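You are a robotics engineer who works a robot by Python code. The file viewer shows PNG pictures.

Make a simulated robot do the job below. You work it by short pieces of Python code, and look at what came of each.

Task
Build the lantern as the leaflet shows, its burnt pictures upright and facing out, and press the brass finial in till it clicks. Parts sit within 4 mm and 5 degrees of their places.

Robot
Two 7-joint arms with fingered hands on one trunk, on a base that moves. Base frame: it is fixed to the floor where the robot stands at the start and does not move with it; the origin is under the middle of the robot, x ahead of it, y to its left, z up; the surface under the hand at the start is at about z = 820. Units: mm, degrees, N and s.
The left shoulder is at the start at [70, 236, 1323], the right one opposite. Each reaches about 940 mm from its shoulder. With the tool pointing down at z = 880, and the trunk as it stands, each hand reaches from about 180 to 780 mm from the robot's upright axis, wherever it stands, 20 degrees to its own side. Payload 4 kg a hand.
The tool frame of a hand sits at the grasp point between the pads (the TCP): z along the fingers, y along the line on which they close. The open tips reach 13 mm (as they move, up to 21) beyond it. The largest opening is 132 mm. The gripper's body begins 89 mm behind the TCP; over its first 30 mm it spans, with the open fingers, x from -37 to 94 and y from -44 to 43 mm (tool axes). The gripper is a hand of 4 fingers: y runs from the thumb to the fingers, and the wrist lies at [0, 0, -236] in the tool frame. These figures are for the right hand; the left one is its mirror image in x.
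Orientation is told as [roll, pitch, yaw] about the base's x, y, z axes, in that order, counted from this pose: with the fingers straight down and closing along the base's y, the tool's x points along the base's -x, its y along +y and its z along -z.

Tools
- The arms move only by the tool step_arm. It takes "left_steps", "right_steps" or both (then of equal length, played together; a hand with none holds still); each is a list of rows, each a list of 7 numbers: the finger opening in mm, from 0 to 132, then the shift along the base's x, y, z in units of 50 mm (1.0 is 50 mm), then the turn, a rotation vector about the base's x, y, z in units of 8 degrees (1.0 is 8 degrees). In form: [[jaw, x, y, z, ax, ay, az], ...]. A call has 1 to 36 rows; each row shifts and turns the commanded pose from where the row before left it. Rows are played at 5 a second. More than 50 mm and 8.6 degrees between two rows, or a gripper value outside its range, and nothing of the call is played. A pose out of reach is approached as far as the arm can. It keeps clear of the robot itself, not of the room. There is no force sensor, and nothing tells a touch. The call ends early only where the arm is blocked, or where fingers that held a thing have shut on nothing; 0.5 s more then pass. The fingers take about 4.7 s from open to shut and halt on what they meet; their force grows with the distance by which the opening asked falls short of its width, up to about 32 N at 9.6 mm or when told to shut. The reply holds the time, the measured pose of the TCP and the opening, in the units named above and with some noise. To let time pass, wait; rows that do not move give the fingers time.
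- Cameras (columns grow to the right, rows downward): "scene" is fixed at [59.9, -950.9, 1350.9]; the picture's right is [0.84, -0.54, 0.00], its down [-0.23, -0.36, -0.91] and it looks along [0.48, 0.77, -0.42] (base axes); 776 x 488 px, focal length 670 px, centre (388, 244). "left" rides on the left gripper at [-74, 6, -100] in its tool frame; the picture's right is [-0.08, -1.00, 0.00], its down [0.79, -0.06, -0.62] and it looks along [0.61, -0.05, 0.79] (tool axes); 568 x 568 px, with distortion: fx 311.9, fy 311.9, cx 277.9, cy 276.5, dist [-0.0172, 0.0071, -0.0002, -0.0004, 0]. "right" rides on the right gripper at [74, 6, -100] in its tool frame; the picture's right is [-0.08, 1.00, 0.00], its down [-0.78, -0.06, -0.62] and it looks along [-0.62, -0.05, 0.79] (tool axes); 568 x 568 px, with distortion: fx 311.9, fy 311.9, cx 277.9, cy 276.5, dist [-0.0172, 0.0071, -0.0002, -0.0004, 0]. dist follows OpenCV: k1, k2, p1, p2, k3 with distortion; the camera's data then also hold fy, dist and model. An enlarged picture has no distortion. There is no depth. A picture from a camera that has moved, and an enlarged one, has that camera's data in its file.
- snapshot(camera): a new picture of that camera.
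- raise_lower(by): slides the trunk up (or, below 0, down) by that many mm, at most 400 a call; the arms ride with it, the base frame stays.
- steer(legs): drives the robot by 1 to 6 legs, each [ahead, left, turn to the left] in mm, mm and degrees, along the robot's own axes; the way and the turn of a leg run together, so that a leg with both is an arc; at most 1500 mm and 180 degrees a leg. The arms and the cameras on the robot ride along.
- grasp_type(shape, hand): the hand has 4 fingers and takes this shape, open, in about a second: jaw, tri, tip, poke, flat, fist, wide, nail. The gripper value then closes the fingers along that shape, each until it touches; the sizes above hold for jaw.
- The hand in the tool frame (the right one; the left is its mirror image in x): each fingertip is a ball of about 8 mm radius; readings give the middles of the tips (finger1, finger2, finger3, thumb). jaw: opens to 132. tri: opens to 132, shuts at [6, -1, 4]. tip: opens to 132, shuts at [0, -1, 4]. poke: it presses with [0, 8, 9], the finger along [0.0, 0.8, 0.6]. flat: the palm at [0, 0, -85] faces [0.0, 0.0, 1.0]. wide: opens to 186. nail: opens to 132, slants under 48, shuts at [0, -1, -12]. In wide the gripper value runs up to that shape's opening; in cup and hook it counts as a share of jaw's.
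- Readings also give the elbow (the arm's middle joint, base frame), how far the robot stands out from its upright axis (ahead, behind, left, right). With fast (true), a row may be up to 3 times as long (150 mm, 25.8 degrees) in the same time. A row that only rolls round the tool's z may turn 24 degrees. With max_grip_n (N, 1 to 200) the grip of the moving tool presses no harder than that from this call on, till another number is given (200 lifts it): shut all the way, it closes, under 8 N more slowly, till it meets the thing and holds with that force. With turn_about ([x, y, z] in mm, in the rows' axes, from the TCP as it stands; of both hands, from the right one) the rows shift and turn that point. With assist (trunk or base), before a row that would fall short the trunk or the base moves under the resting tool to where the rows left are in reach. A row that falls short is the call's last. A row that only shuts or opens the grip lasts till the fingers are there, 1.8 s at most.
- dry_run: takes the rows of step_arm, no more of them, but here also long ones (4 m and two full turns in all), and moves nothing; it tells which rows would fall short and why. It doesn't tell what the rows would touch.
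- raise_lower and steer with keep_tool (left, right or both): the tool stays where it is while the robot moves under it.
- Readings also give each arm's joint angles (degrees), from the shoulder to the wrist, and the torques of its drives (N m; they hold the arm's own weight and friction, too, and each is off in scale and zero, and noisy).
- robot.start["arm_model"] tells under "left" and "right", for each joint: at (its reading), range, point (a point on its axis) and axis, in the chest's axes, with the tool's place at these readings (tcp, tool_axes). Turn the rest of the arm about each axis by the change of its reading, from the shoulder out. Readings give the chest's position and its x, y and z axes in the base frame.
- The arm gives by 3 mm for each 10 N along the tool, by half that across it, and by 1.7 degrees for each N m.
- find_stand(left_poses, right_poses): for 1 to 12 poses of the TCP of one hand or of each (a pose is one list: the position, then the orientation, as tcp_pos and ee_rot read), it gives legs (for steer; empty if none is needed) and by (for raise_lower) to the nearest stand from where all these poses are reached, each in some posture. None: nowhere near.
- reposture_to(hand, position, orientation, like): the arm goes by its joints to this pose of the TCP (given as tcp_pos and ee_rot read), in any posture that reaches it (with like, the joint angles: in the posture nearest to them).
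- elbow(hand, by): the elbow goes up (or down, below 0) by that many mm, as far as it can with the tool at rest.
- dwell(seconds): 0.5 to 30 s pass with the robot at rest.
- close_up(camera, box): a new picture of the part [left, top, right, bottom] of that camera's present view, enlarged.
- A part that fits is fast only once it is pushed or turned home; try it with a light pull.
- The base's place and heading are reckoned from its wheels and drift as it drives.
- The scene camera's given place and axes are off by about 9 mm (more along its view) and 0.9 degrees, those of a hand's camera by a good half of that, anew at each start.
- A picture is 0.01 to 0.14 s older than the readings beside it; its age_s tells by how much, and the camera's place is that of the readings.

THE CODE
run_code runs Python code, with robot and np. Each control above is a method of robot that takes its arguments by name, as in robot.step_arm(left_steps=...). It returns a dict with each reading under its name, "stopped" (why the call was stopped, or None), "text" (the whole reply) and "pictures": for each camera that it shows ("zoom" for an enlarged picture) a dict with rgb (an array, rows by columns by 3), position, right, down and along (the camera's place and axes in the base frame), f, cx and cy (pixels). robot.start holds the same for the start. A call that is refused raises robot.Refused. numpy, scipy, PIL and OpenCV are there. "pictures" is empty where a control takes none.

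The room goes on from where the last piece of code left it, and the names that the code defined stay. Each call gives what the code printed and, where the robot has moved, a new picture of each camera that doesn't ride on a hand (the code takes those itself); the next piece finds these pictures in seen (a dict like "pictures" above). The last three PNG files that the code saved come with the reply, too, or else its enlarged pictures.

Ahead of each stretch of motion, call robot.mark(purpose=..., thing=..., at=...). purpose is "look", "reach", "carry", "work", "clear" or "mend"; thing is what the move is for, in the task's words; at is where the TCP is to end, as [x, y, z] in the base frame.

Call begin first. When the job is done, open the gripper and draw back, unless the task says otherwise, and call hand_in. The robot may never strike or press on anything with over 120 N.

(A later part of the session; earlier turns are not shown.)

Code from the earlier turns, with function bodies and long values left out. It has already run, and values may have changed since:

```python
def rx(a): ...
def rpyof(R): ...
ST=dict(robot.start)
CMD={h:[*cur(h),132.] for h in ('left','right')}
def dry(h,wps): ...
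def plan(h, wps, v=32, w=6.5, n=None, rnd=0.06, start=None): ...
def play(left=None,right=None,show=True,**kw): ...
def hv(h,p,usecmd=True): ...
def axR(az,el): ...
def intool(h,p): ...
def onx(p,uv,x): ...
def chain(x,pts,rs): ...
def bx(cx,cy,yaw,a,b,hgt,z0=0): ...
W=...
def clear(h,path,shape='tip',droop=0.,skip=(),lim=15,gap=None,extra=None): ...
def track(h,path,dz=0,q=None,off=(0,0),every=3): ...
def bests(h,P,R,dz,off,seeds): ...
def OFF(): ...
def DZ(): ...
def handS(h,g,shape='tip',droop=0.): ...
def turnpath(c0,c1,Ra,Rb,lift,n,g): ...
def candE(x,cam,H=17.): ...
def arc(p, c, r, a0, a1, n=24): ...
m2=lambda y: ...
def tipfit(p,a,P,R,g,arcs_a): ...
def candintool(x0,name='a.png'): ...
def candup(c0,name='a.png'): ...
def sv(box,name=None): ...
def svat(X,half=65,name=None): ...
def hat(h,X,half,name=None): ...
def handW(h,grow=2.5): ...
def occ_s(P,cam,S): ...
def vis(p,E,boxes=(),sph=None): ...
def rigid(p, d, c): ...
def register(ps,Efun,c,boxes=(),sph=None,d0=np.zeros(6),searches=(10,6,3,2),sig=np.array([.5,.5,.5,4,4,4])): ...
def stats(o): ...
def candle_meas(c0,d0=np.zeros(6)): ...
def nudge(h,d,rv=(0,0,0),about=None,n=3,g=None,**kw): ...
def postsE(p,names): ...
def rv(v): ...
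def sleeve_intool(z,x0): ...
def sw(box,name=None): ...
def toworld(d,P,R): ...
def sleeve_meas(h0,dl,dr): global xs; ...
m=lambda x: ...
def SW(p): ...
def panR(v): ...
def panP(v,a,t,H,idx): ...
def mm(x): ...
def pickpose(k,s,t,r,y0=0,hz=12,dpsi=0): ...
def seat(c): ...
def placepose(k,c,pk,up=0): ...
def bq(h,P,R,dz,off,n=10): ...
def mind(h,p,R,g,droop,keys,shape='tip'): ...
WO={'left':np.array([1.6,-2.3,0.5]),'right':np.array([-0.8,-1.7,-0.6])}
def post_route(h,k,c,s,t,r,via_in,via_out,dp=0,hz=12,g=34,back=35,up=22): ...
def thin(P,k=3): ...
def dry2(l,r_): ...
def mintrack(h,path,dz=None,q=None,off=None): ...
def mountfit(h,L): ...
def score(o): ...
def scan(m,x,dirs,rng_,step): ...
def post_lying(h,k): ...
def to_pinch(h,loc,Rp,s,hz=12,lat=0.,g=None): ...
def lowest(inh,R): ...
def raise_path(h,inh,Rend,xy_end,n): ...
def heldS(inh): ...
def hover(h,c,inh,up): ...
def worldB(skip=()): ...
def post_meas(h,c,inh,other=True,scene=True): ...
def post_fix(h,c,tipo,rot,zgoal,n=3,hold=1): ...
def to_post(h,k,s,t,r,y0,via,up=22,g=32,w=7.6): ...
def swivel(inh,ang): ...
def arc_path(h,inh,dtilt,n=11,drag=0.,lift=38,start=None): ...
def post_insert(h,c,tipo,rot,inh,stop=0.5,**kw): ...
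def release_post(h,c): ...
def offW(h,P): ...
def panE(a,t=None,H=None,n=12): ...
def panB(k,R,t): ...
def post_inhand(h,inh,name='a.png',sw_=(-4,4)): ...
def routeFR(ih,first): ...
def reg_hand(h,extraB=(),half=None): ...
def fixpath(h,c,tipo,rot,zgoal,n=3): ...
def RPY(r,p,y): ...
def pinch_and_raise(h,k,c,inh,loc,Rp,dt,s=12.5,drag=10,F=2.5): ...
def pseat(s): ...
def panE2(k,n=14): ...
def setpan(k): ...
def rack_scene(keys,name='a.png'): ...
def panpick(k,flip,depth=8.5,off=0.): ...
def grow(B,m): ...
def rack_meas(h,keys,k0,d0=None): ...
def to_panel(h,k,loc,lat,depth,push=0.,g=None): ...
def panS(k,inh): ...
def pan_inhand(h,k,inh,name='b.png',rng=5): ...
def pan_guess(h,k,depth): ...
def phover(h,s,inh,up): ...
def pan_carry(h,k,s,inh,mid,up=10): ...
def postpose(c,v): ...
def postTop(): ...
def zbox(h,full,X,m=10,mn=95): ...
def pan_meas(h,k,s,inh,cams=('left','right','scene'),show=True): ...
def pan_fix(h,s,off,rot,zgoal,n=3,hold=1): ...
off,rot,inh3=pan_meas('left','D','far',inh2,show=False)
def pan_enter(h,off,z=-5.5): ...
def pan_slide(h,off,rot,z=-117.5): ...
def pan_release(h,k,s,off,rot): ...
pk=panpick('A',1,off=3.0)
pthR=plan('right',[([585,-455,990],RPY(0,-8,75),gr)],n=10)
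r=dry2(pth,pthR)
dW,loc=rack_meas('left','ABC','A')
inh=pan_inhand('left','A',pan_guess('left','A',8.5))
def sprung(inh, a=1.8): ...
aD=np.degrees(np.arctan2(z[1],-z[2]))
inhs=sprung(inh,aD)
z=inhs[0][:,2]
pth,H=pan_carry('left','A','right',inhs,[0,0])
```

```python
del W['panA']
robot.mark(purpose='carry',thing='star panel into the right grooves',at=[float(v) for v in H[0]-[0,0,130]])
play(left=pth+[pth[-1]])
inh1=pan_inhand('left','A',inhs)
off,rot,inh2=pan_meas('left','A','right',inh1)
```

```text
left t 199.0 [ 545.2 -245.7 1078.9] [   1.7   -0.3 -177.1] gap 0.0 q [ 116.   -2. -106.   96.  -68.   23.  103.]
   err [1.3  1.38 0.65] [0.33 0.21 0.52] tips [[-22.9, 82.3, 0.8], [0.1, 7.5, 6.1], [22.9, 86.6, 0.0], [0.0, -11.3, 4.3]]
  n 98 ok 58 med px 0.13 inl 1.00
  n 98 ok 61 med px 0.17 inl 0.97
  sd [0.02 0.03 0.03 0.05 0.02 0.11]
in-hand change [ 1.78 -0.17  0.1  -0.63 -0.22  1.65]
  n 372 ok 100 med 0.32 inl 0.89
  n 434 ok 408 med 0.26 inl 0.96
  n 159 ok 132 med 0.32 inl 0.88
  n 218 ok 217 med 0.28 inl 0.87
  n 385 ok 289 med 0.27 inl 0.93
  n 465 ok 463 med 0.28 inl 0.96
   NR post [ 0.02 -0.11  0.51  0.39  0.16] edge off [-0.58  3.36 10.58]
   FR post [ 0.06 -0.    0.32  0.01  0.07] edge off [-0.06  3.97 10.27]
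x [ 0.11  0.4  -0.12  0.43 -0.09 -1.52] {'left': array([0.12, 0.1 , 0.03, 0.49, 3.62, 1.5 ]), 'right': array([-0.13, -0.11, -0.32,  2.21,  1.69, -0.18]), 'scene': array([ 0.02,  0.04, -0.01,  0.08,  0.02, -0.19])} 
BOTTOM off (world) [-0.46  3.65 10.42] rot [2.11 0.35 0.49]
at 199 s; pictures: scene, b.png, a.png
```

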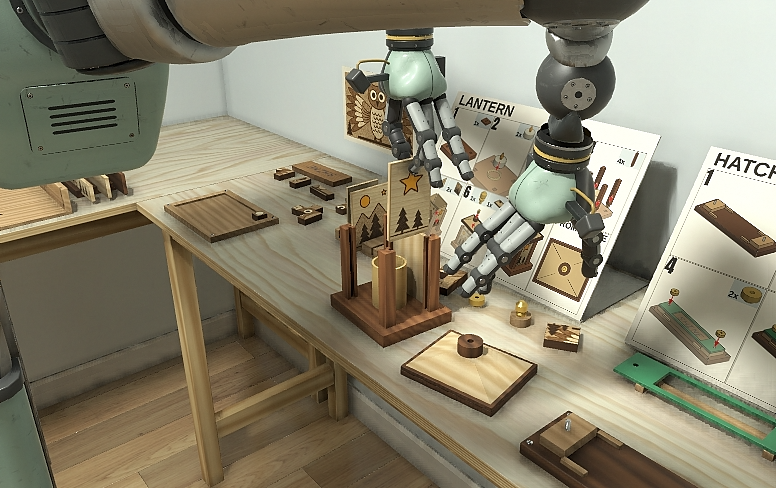

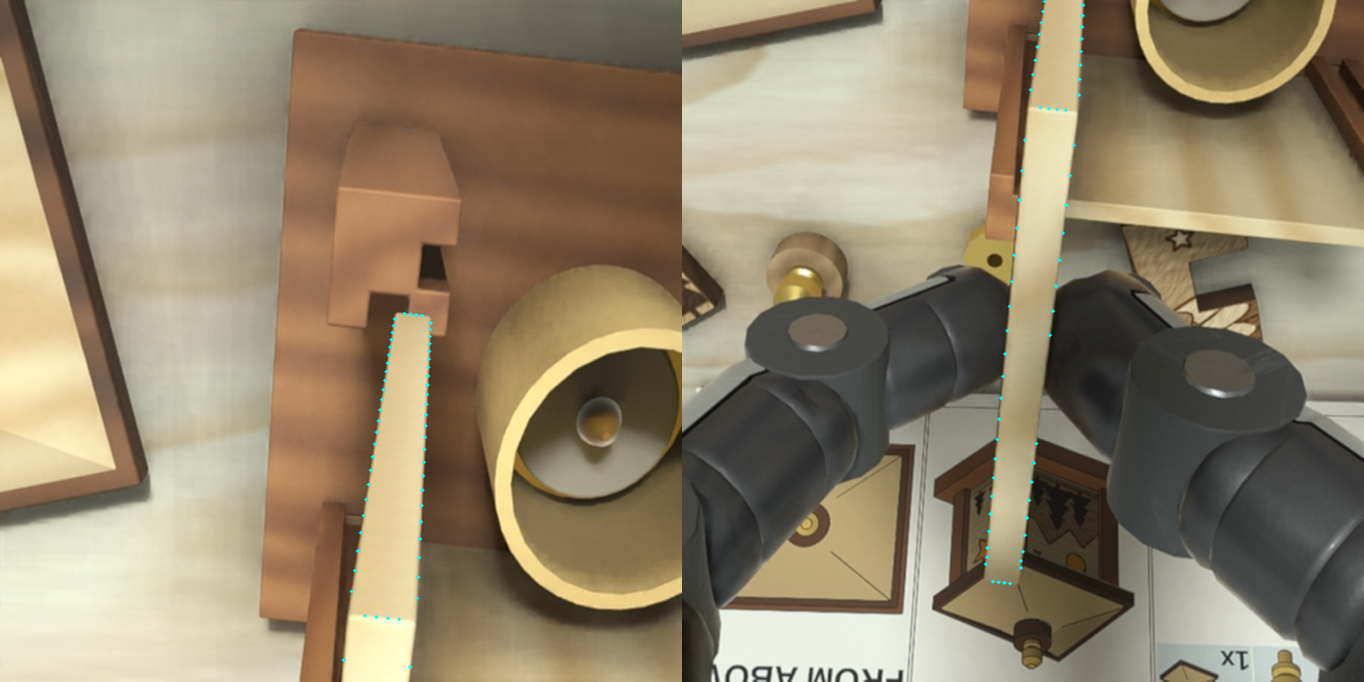

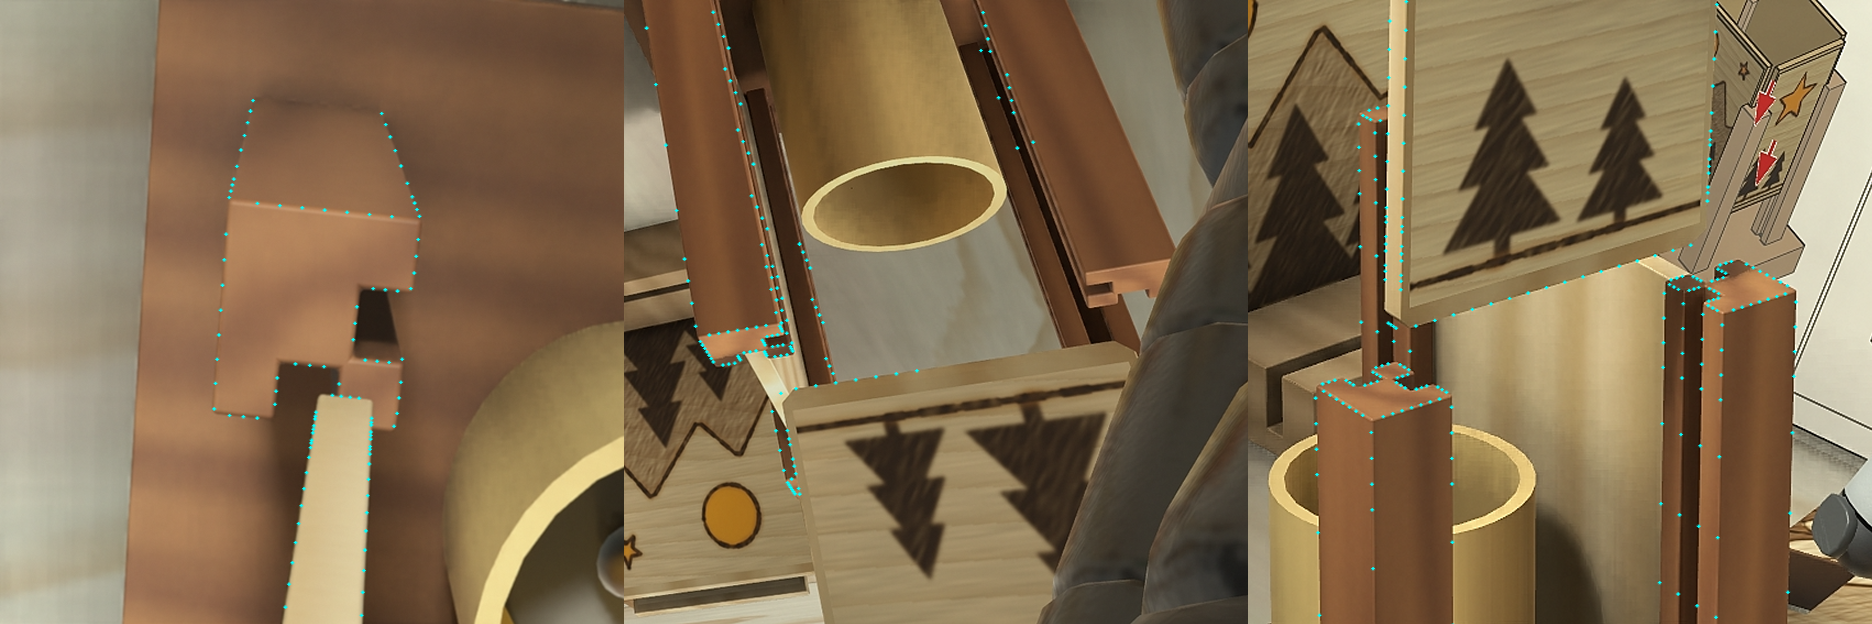

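```python
pan_fix('left','right',off,rot,2.2)
off,rot,inh3=pan_meas('left','A','right',inh2,show=False)
if abs(off[1])+abs(np.radians(rot[2]))*35<0.75 and abs(off[0])<1.2:
    pan_enter('left',off); off,rot,inh3=pan_meas('left','A','right',inh3,show=False)
```

```text
left t 200.1 [ 545.6 -245.4 1070.1] [   4.    -0.1 -178.1] gap 0.0 q [ 114.   -0. -106.   98.  -66.   21.  102.]
   err [1.87 1.33 0.15] [0.15 0.26 0.01] tips [[-22.9, 82.3, 0.8], [0.1, 7.5, 6.1], [22.9, 86.6, 0.0], [0.0, -11.3, 4.3]]
   NR post [ 0.03 -0.13  0.74  0.43  0.18] edge off [-0.23  0.2   1.44]
   FR post [ 0.07  0.02  0.21 -0.01  0.16] edge off [ 0.24 -0.31  1.51]
x [ 0.16 -0.14 -0.12 -0.51 -0.21 -0.64] {} 
BOTTOM off (world) [ 0.01 -0.06  1.47] rot [ 0.08 -0.05 -0.41]
left t 201.2 [ 545.5 -244.4 1063.4] [   4.    -0.1 -178.1] gap 0.0 q [ 114.   -0. -107.   98.  -66.   20.  102.]
   err [1.78 2.29 0.43] [0.15 0.26 0.01] tips [[-22.9, 82.3, 0.8], [0.1, 7.5, 6.1], [22.9, 86.6, 0.0], [0.0, -11.3, 4.3]]
   NR post [ 0.05 -0.11  0.76  0.39  0.18] edge off [-0.73  0.33 -5.95]
   FR post [ 0.09 -0.01  0.24  0.02  0.08] edge off [-0.23  0.02 -5.97]
x [-0.2   0.14  0.13 -0.07 -0.03  0.31] {} 
BOTTOM off (world) [-0.49  0.14 -5.96] rot [-0.12  0.02 -0.24]
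at 201 s; pictures: scene, a.png
```

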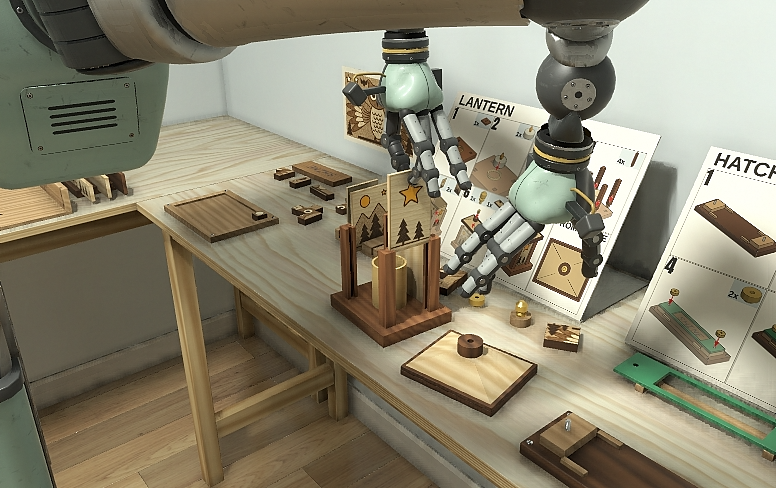

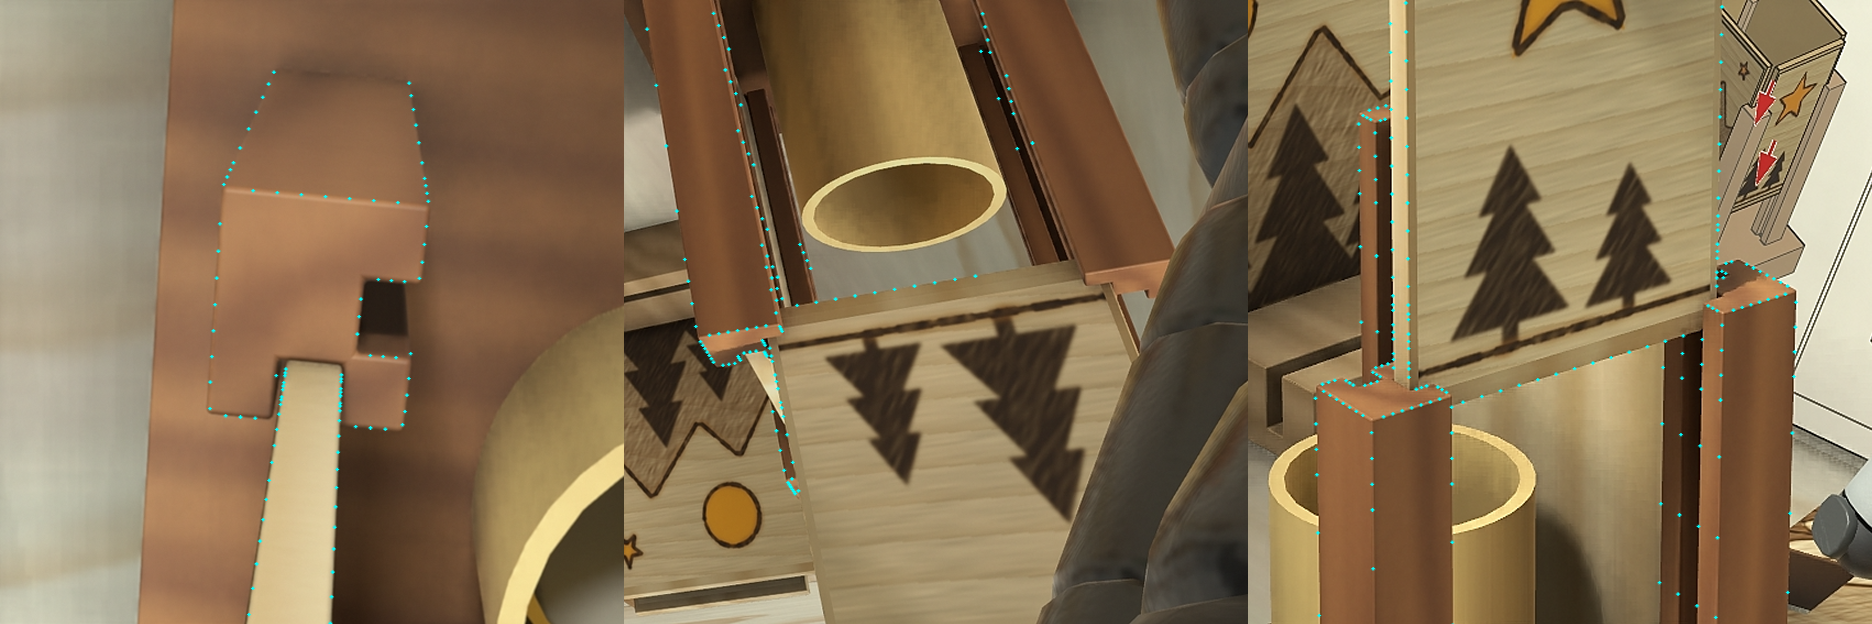

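```python
pan_slide('left',off,rot)
off,rot,inh5=pan_meas('left','A','right',inh3,show=False)
```

```text
clearance: []
left t 203.9 [ 545.1 -246.   950.8] [   3.9   -0.1 -178.1] gap 0.0 q [ 102.   -4. -115.   95.  -59.    9.  101.]
   err [ 1.02  0.98 -0.63] [0.25 0.27 0.01] tips [[-22.9, 82.3, 0.8], [0.1, 7.5, 6.1], [22.9, 88.6, 0.2], [0.0, -11.3, 4.3]]
   NR post [-0.01 -0.05  0.44  0.04 -0.08] edge off [  -0.82    0.18 -116.42]
   FR post [0.04 0.05 0.09 0.01 0.06] edge off [  -0.66   -0.19 -115.98]
x [ 1.33 -0.43  0.14 -0.01 -0.45  1.64] {} 
BOTTOM off (world) [  -0.11    2.52 -116.17] rot [ 1.3  -0.31 -0.29]
at 204 s; pictures: scene, a.png
```

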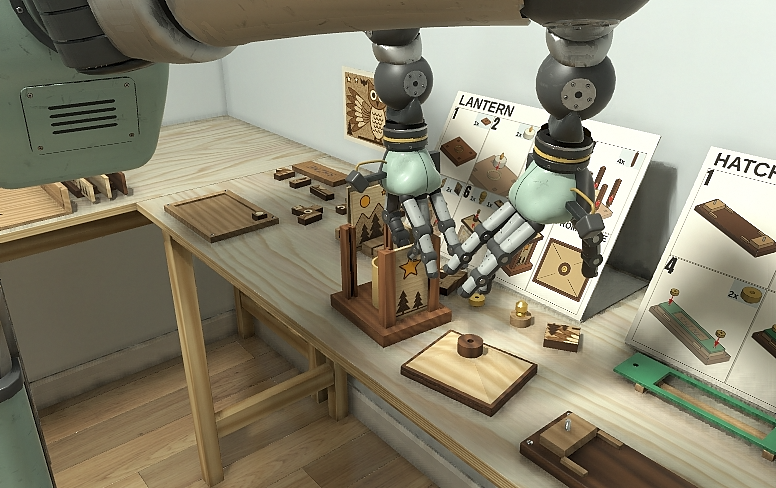

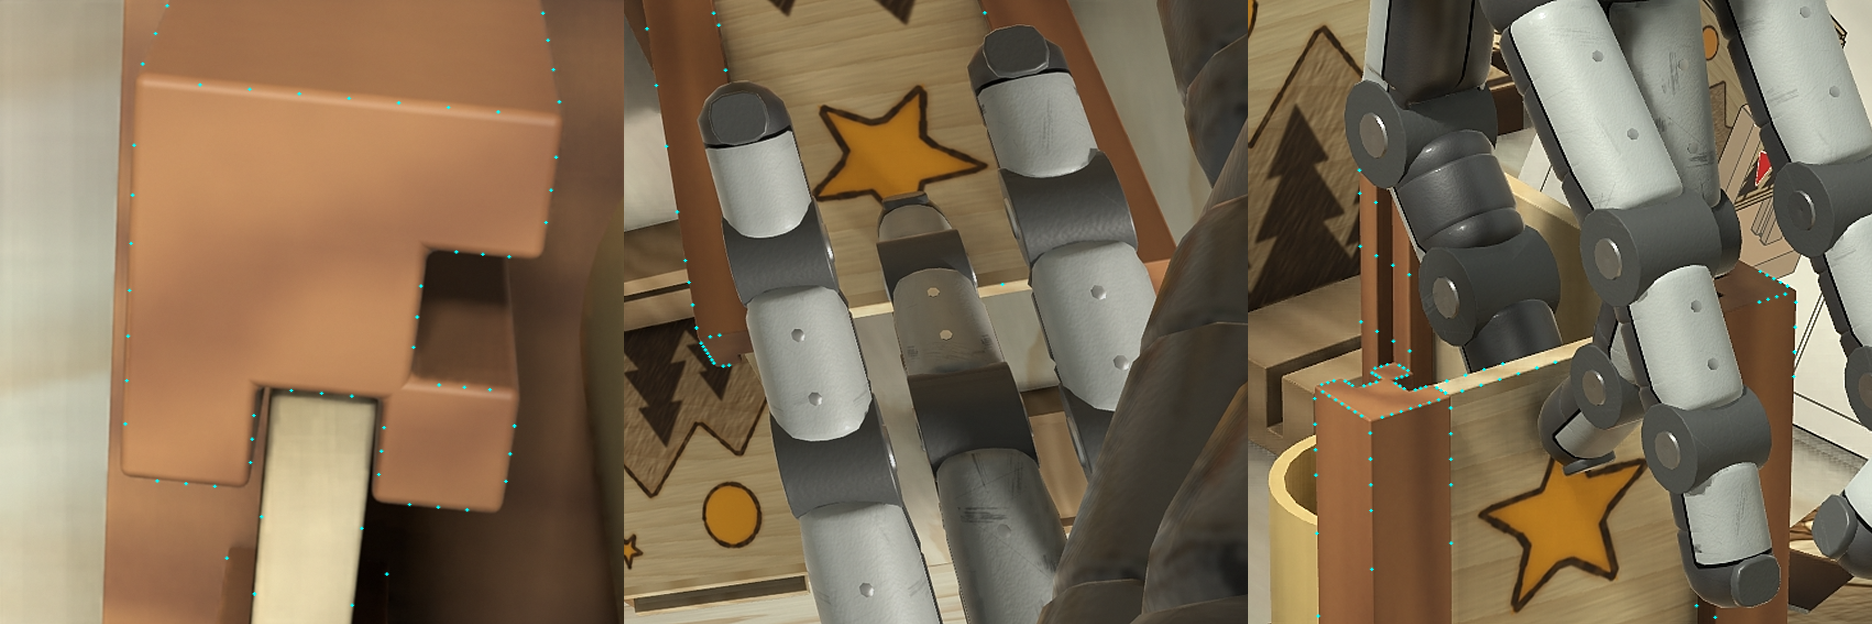

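```python
off[2]=-116.7
pan_release('left','A','right',off,rot)
p,R,g=CMD['left']; pk=panpick('B',1,off=4.0)
pth=plan('left',[(p+[0,0,48],R,17),([605,-100,1010],RPY(0,0,185),15),(pk[0]+WO['left']+[-5,-15,55],pk[1],15),(pk[0]+WO['left']+[0,0,24],pk[1],15)],w=7.6)
clear('left',offW('left',pth),lim=20); assert 'every row' in dry('left',pth)['text']
robot.mark(purpose='reach',thing='mountain panel',at=[float(v) for v in pk[0]+WO['left']])
play(left=pth+[pth[-1]])
dW,loc=rack_meas('left','BC','B'); _=sw([310,190,510,350],'a.png')
pth=to_panel('left','B',loc,-3.6,8.5,-3.5)
for a in pth: clear('left',[(a[0]+dW,a[1],a[2])],gap=ST['left_finger_gap'],lim=8)
```

```text
left t 206.5 [ 546.3 -246.   948.9] [   4.    -0.1 -178.1] gap 17.3 q [ 102.   -4. -115.   94.  -59.    9.  100.]
   err [1.67 1.1  0.47] [0.15 0.26 0.01] tips [[-23.3, 102.8, -11.5], [0.0, 16.5, 4.7], [22.7, 102.5, -12.2], [-0.5, -17.8, 3.9]]
clearance: [(('pan_right', 'th'), (4.9, 0)), (('pan_right', 'f2'), (8.2, 0)), (('panB', 'th'), (9.6, 13)), (('panC', 'th'), (10.9, 13)), (('panB', 'f2'), (15.4, 13))]
every row is in reach
left t 210.3 [647.1  23.4 961.6] [  -0.3   -0.1 -172.8] gap 15.8 q [ 107.   28. -125.   97.  -62.   12.   75.]
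   err [ 1.99  0.83 -0.25] [0.29 0.14 0.04] tips [[-23.1, 100.3, -9.7], [0.3, 14.3, 5.1], [22.7, 102.5, -12.2], [0.0, -16.6, 4.2]]
  n 159 ok 158 med 0.20 inl 0.96
  n 89 ok 89 med 0.26 inl 0.96
B [647.01  27.   830.25   7.13  -2.09]
C [642.67  60.55 830.22   7.16   1.51]
d [-0.48  3.13  0.59] pinch rel. top [-0.96 -4.69 15.2 ] cmd->world [1.08 3.24 0.46]
clearance: [(('panB', 'th'), (7.0, 0)), (('panC', 'th'), (7.1, 0))]
clearance: [(('panB', 'th'), (2.9, 0)), (('panC', 'th'), (3.0, 0))]
clearance: [(('panC', 'th'), (-0.1, 0)), (('panB', 'th'), (1.8, 0))]
clearance: [(('panC', 'th'), (-0.2, 0)), (('panB', 'th'), (-0.1, 0))]
clearance: [(('panB', 'th'), (-1.4, 0)), (('panC', 'th'), (-0.7, 0))]
at 210 s; pictures: scene, b.png, a.png
```

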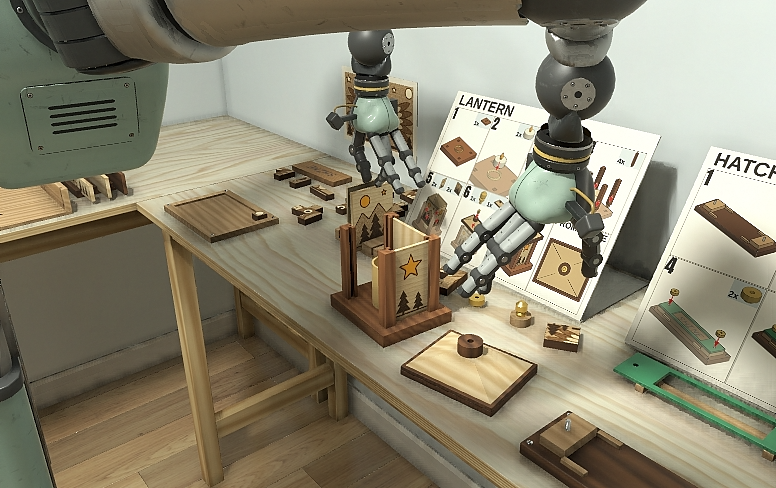

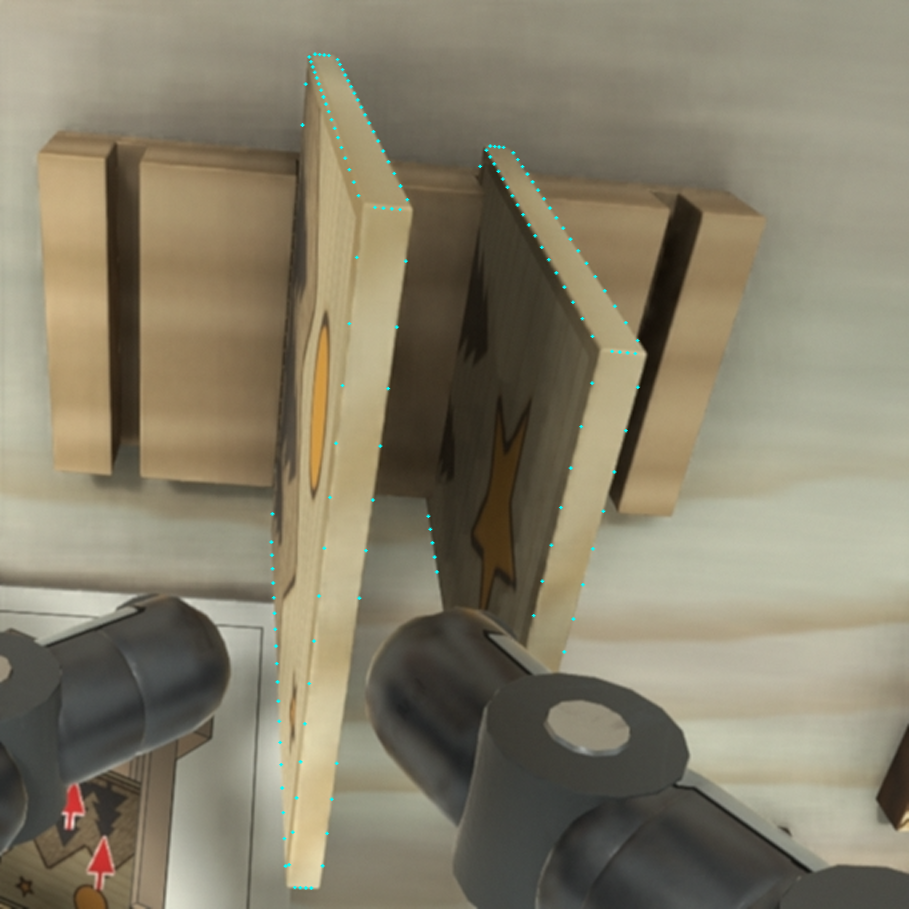

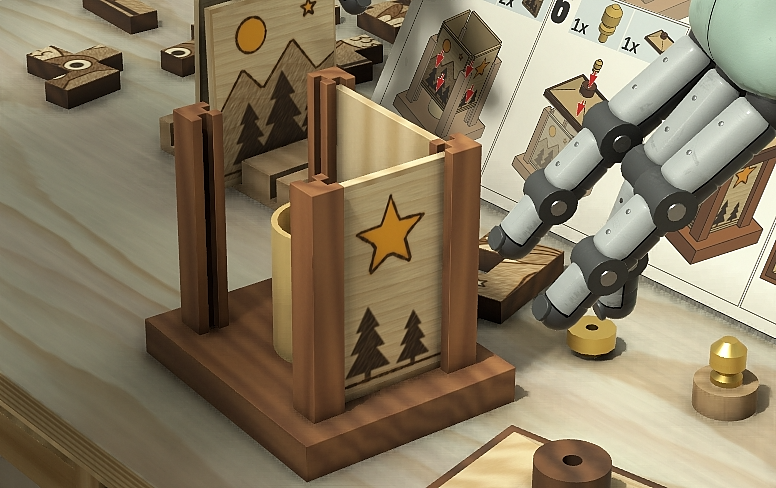

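```python
pth=to_panel('left','B',loc,-4.5,8.0,-3.0)
play(left=pth+[(pth[-1][0],pth[-1][1],0)],max_grip_n=5)
inh=pan_inhand('left','B',pan_guess('left','B',8.0)); _=svat(np.array([648,25,935.]),50,'a.png')
inhs=sprung(inh,3.0)
pth,H=pan_carry('left','B','near',inhs,[0,0]); print(H[0],rpyof(H[1]),len(pth))
clear('left',offW('left',pth[4:]),gap=3,droop=.7,skip=('panB',),extra=panS('B',inhs),lim=25); mintrack('left',pth); r=dry('left',pth+[(H[0]-[0,0,130],H[1],0)])
```

```text
left t 213.1 [649.5  20.9 939.7] [  -0.3   -0.1 -172.8] gap 1.6 q [ 104.   26. -125.   95.  -60.   10.   75.]
   err [3.08 1.01 1.05] [0.29 0.14 0.04] tips [[-23.4, 92.8, -4.1], [0.1, 8.0, 4.9], [22.5, 94.3, -4.4], [-0.1, -9.7, 3.2]]
  n 106 ok 65 med px 0.22 inl 0.97
  n 106 ok 49 med px 0.30 inl 0.98
  sd [0.02 0.03 0.02 0.03 0.02 0.1 ]
in-hand change [ 2.34 -0.26 -0.08 -0.86 -0.7   0.54]
[ 502.65 -196.18 1078.39] [ 3.   -0.26 92.36] 23
clearance: [(('postNL', 'held'), (10.0, 18)), (('postNR', 'held'), (10.0, 18)), (('pan_right', 'held'), (18.2, 18)), (('postFL', 'held'), (23.8, 12)), (('panC', 'held'), (24.0, 2))]
   margins [21, 20, 19, 19, 18, 18, 17, 17, 17, 18, 19, 20, 20, 21, 21, 22, 23, 23, 24, 24, 25, 25, 25] [ 123.    2. -112.  109.  -59.   27.   19.]
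every row is in reach
at 213 s; pictures: scene, b.png, a.png
```

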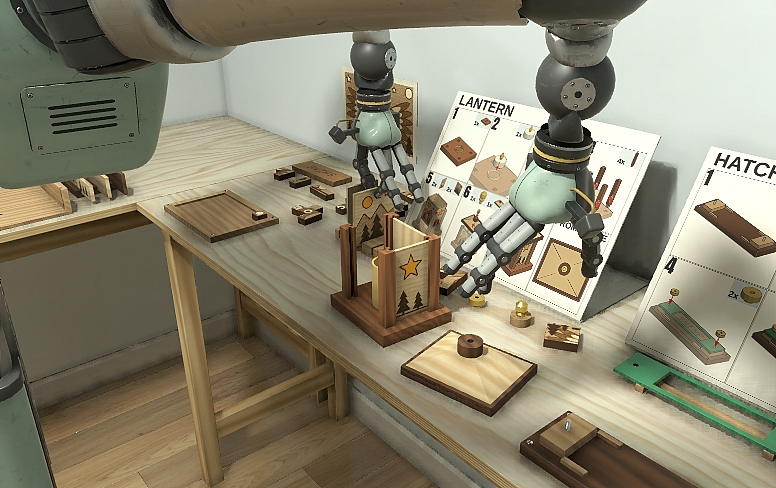

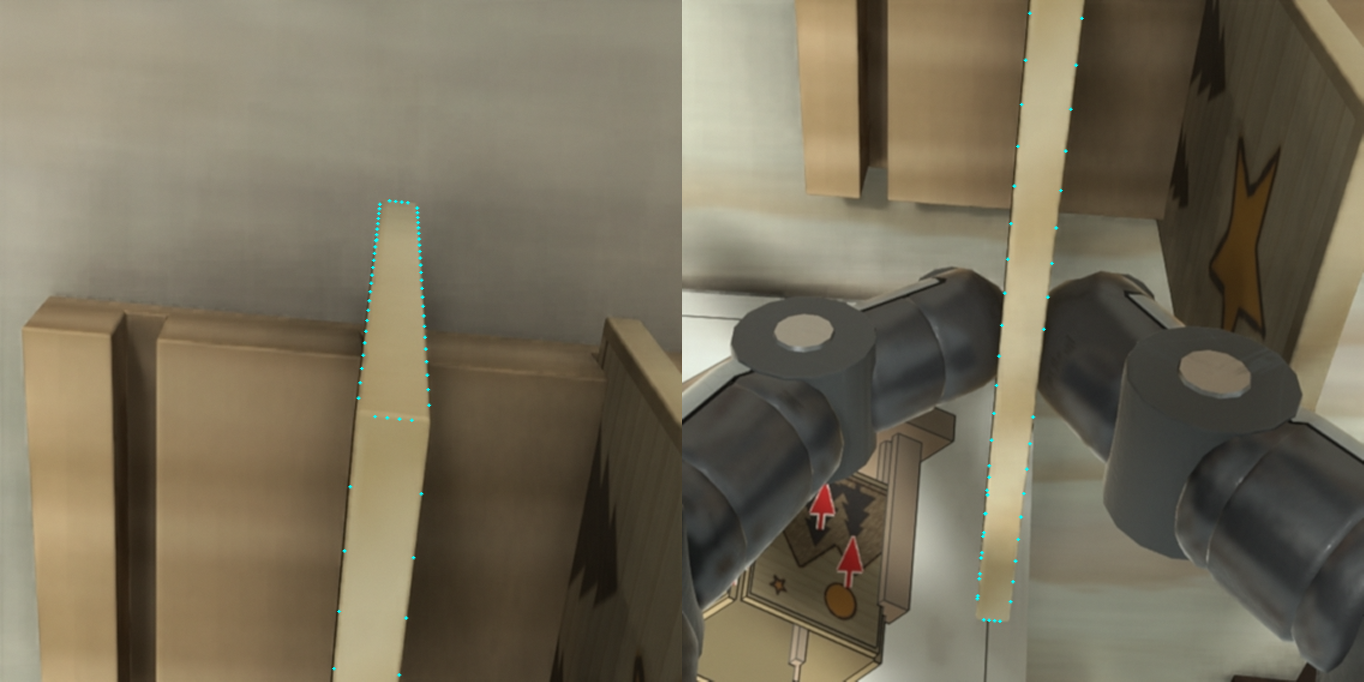

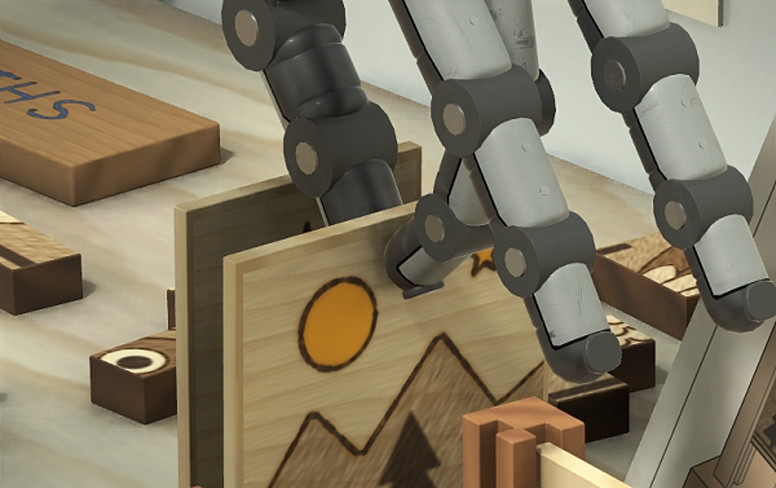

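```python
del W['panB']
robot.mark(purpose='carry',thing='mountain panel into the near grooves',at=[float(v) for v in H[0]-[0,0,130]])
play(left=pth+[pth[-1]])
inh1=pan_inhand('left','B',inhs)
off,rot,inh2=pan_meas('left','B','near',inh1)
```

```text
left t 218.1 [ 504.4 -196.2 1077.7] [ 3.  -0.4 92.3] gap 1.3 q [ 123.    3. -112.  110.  -60.   27.   20.]
   err [ 1.75 -0.02 -0.69] [ 0.14  0.01 -0.06] tips [[-23.0, 81.6, 0.9], [0.1, 8.0, 4.9], [23.2, 86.3, -0.4], [-0.1, -9.7, 3.2]]
  n 100 ok 64 med px 0.19 inl 1.00
  n 100 ok 44 med px 0.33 inl 0.95
  sd [0.02 0.03 0.03 0.03 0.02 0.09]
in-hand change [ 0.66 -0.   -0.01 -0.33 -0.09  0.19]
  n 346 ok 108 med 0.32 inl 0.90
  n 394 ok 365 med 0.23 inl 0.95
  n 112 ok 0 
  n 172 ok 172 med 0.25 inl 0.95
  n 389 ok 278 med 0.28 inl 0.87
  n 469 ok 468 med 0.24 inl 0.92
   NL post [-0.01  0.06  0.29 -0.03 -0.2 ] edge off [-0.48  1.49  7.71]
   NR post [ 0.12 -0.06  0.61  0.18  0.04] edge off [-0.16  1.87  7.73]
x [ 0.16 -0.38  0.17 -1.58  0.52 -2.3 ] {'left': array([ 0.15, -0.03,  0.01,  1.26,  4.19,  0.86]), 'right': array([-0.12, -0.04, -0.29,  2.2 ,  1.6 ,  0.02]), 'scene': array([-0.01, -0.02, -0.  ,  0.28, -0.14, -0.19])} 
BOTTOM off (world) [1.67 0.39 7.72] rot [ 0.01 -0.74  0.23]
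at 218 s; pictures: scene, b.png, a.png
```

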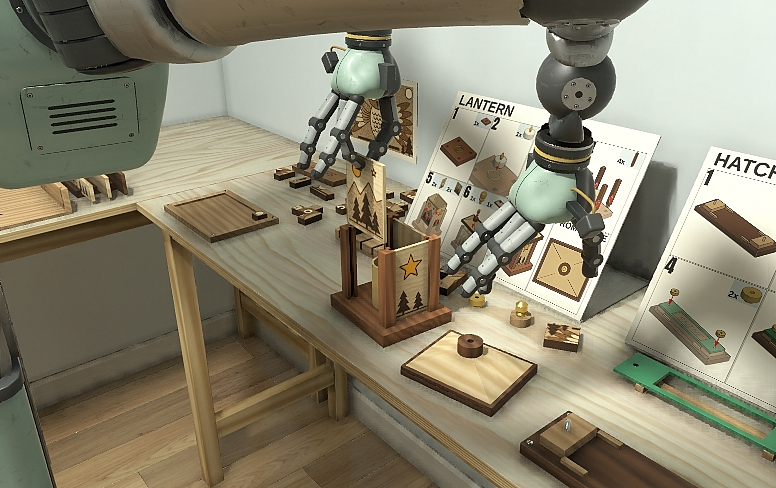

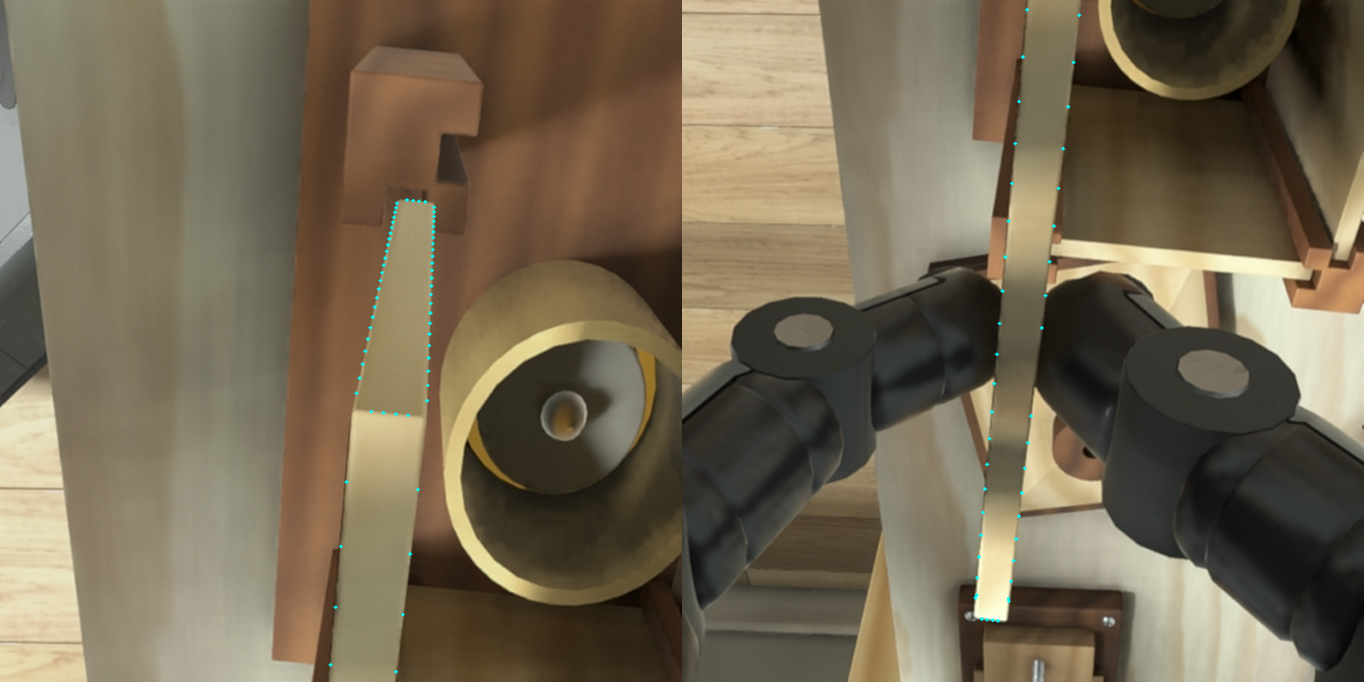

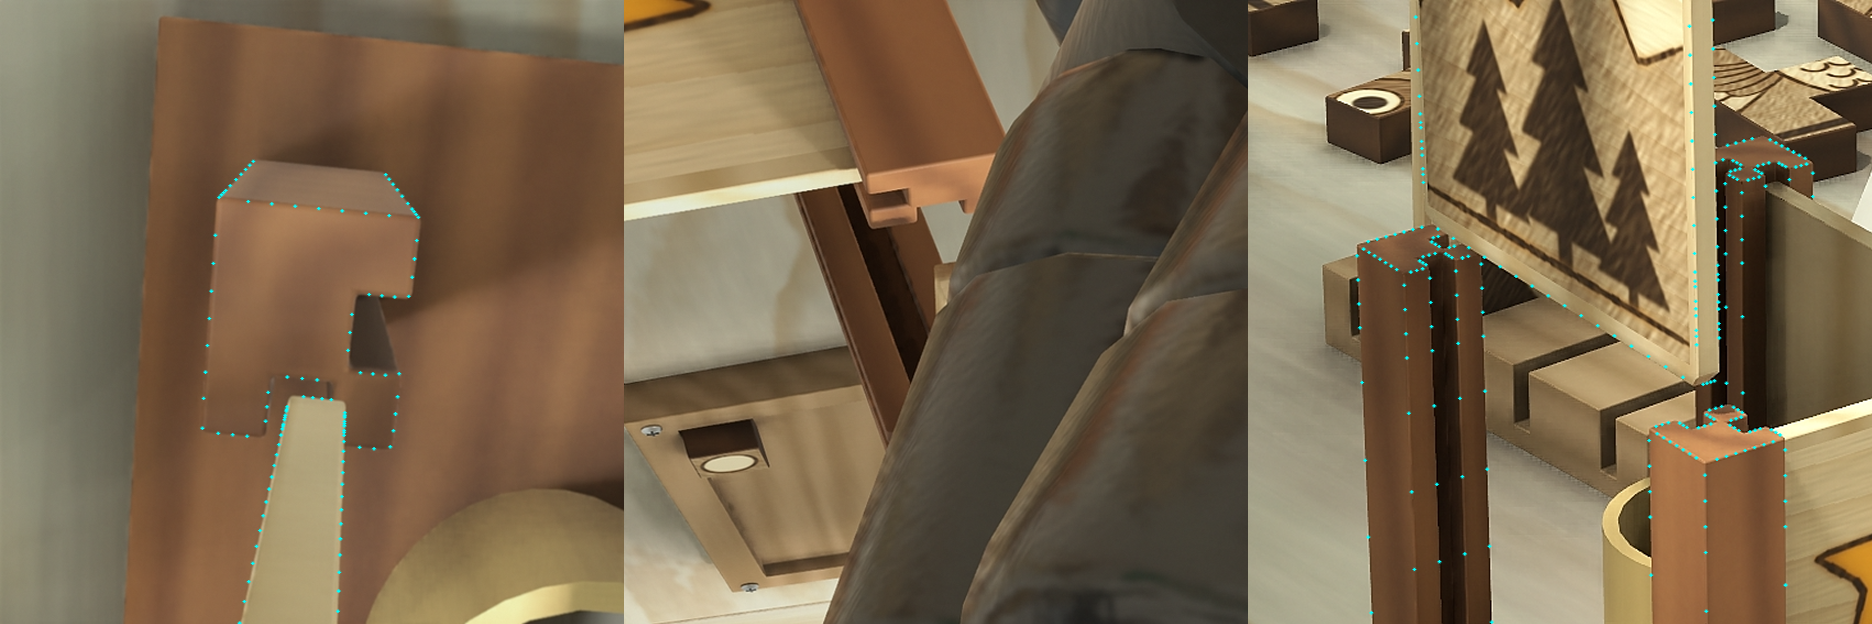

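```python
pan_fix('left','near',off,rot,2.2)
off,rot,inh3=pan_meas('left','B','near',inh2,cams=('left','scene'),show=False)
if abs(off[0])+abs(np.radians(rot[2]))*47<0.75 and abs(off[1])<1.2:
    pan_enter('left',off); off,rot,inh3=pan_meas('left','B','near',inh3,cams=('left','scene'),show=False)
```

```text
left t 219.0 [ 503.8 -196.4 1073.8] [ 3.7 -0.4 92.5] gap 1.3 q [ 122.    2. -112.  109.  -59.   27.   19.]
   err [1.43 0.15 0.94] [ 0.12 -0.03  0.37] tips [[-23.0, 81.6, 0.9], [0.1, 8.0, 4.9], [23.2, 86.3, -0.4], [-0.1, -9.7, 3.2]]
   NL post [-0.05  0.04  0.25 -0.03 -0.21] edge off [ 0.83 -0.2   2.68]
   NR post [ 0.12 -0.05  0.47  0.1   0.01] edge off [1.04 0.41 3.02]
x [ 0.01 -0.13  0.12  0.61  0.13  0.33] {} 
BOTTOM off (world) [ 0.14 -0.93  2.85] rot [-0.21 -0.04  0.37]
left t 220.1 [ 504.2 -195.8 1065.8] [ 3.7 -0.4 92.4] gap 1.3 q [ 121.    2. -113.  109.  -59.   26.   19.]
   err [1.93 0.1  1.29] [ 0.12 -0.03  0.27] tips [[-23.0, 81.6, 0.9], [0.1, 8.0, 4.9], [23.2, 86.3, -0.4], [-0.1, -9.7, 3.2]]
   NL post [ 0.01  0.    0.25 -0.   -0.21] edge off [ 0.09 -0.34 -5.38]
   NR post [ 0.16 -0.08  0.48  0.14  0.04] edge off [ 0.36  0.16 -5.58]
x [ 0.18  0.3  -0.02  0.47 -0.96 -0.52] {} 
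BOTTOM off (world) [-0.06 -0.21 -5.48] rot [ 0.12 -0.22  0.3 ]
at 220 s; pictures: scene, a.png
```

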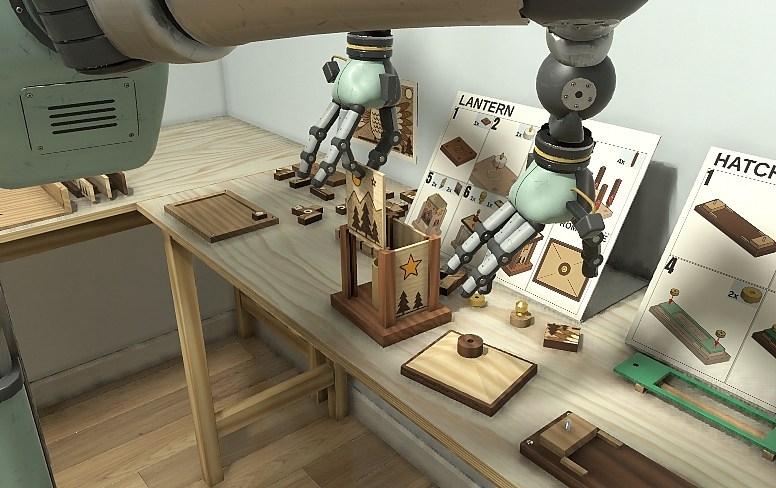

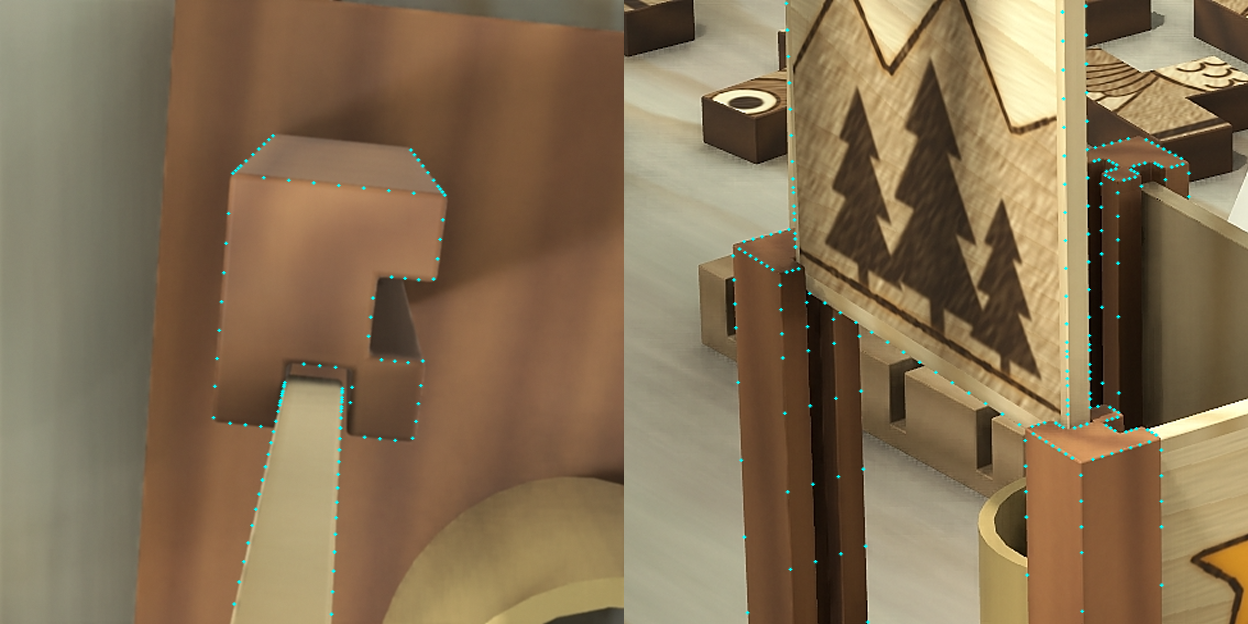

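```python
pan_slide('left',off,rot,z=-118)
off,rot,inh5=pan_meas('left','B','near',inh3,cams=('left','scene'),show=False)
```

```text
clearance: []
left t 222.8 [ 503.7 -194.8  951.9] [ 3.7 -0.4 92.4] gap 1.3 q [ 109.   -2. -121.  105.  -54.   14.   18.]
   err [ 1.06  0.75 -0.09] [ 0.12 -0.03  0.27] tips [[-23.0, 81.6, 0.9], [0.1, 8.0, 4.9], [23.2, 86.3, -0.4], [-0.1, -9.7, 3.2]]
   NL post [-0.    0.13  0.3   0.04 -0.16] edge off [  -0.91    0.16 -116.85]
   NR post [-0.01  0.04  0.19  0.12  0.14] edge off [  -0.25    0.08 -116.75]
x [-0.79 -0.17 -0.39 -0.    0.64  2.11] {} 
BOTTOM off (world) [  -1.06    0.42 -116.79] rot [-0.08  0.59 -0.05]
at 223 s; pictures: scene, a.png
```

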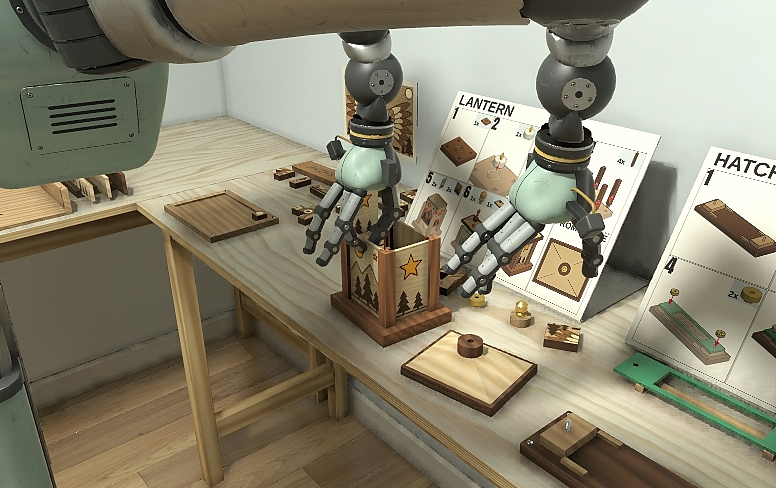

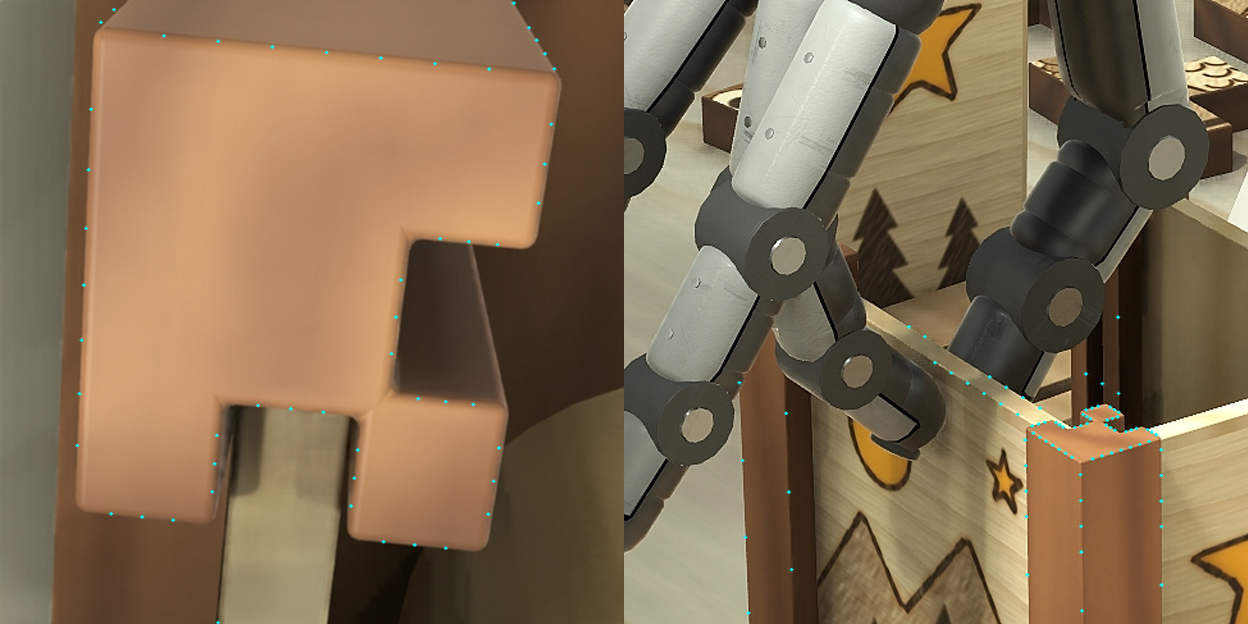

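```python
pan_release('left','B','near',off,rot)
p,R,g=CMD['left']; pk=panpick('C',1,off=-1.5)
pth=plan('left',[(p+[0,0,48],R,17),([575,-65,1014],RPY(0,0,140),17),(pk[0]+WO['left']+[-8,-15,55],pk[1],17),(pk[0]+WO['left']+[0,0,24],pk[1],17)],w=7.6)
clear('left',offW('left',pth),lim=20); assert 'every row' in dry('left',pth)['text']
robot.mark(purpose='reach',thing='star panel',at=[float(v) for v in pk[0]+WO['left']])
play(left=pth+[pth[-1]])
dW,loc=rack_meas('left','C','C'); _=sw([310,190,510,350],'a.png')
pth=to_panel('left','C',loc,1.0,8.5,0)
clear('left',[(a[0]+dW,a[1],a[2]) for a in pth],gap=ST['left_finger_gap'],lim=8)
```

```text
left t 225.1 [ 504.5 -195.6  948.7] [ 3.7 -0.4 92.4] gap 15.5 q [ 109.   -2. -122.  105.  -54.   14.   18.]
   err [ 1.88  0.41 -0.39] [ 0.12 -0.03  0.27] tips [[-22.6, 102.2, -11.1], [0.7, 16.0, 6.2], [22.7, 99.9, -9.9], [0.8, -17.5, 3.8]]
clearance: [(('pan_near', 'th'), (6.2, 0)), (('pan_near', 'f2'), (7.0, 0)), (('panC', 'f2'), (11.9, 17)), (('panC', 'th'), (14.0, 17))]
every row is in reach
left t 229.1 [642.8  56.1 960.8] [  -0.2   -0.2 -172.8] gap 15.5 q [ 109.   32. -127.   99.  -61.   11.   72.]
   err [ 1.91  1.09 -1.02] [0.17 0.22 0.04] tips [[-22.6, 102.2, -11.1], [0.7, 16.0, 6.2], [23.8, 101.9, -12.1], [0.8, -17.5, 3.8]]
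  n 80 ok 80 med 0.18 inl 0.96
  n 64 ok 64 med 0.24 inl 0.97
C [642.66  60.56 830.29   7.09   1.62]
d [0.77 2.78 0.83] pinch rel. top [-0.37  1.83 15.09] cmd->world [1.65 3.65 0.45]
clearance: [(('panC', 'f2'), (5.3, 2)), (('panC', 'th'), (6.0, 4))]
at 229 s; pictures: scene, b.png, a.png
```

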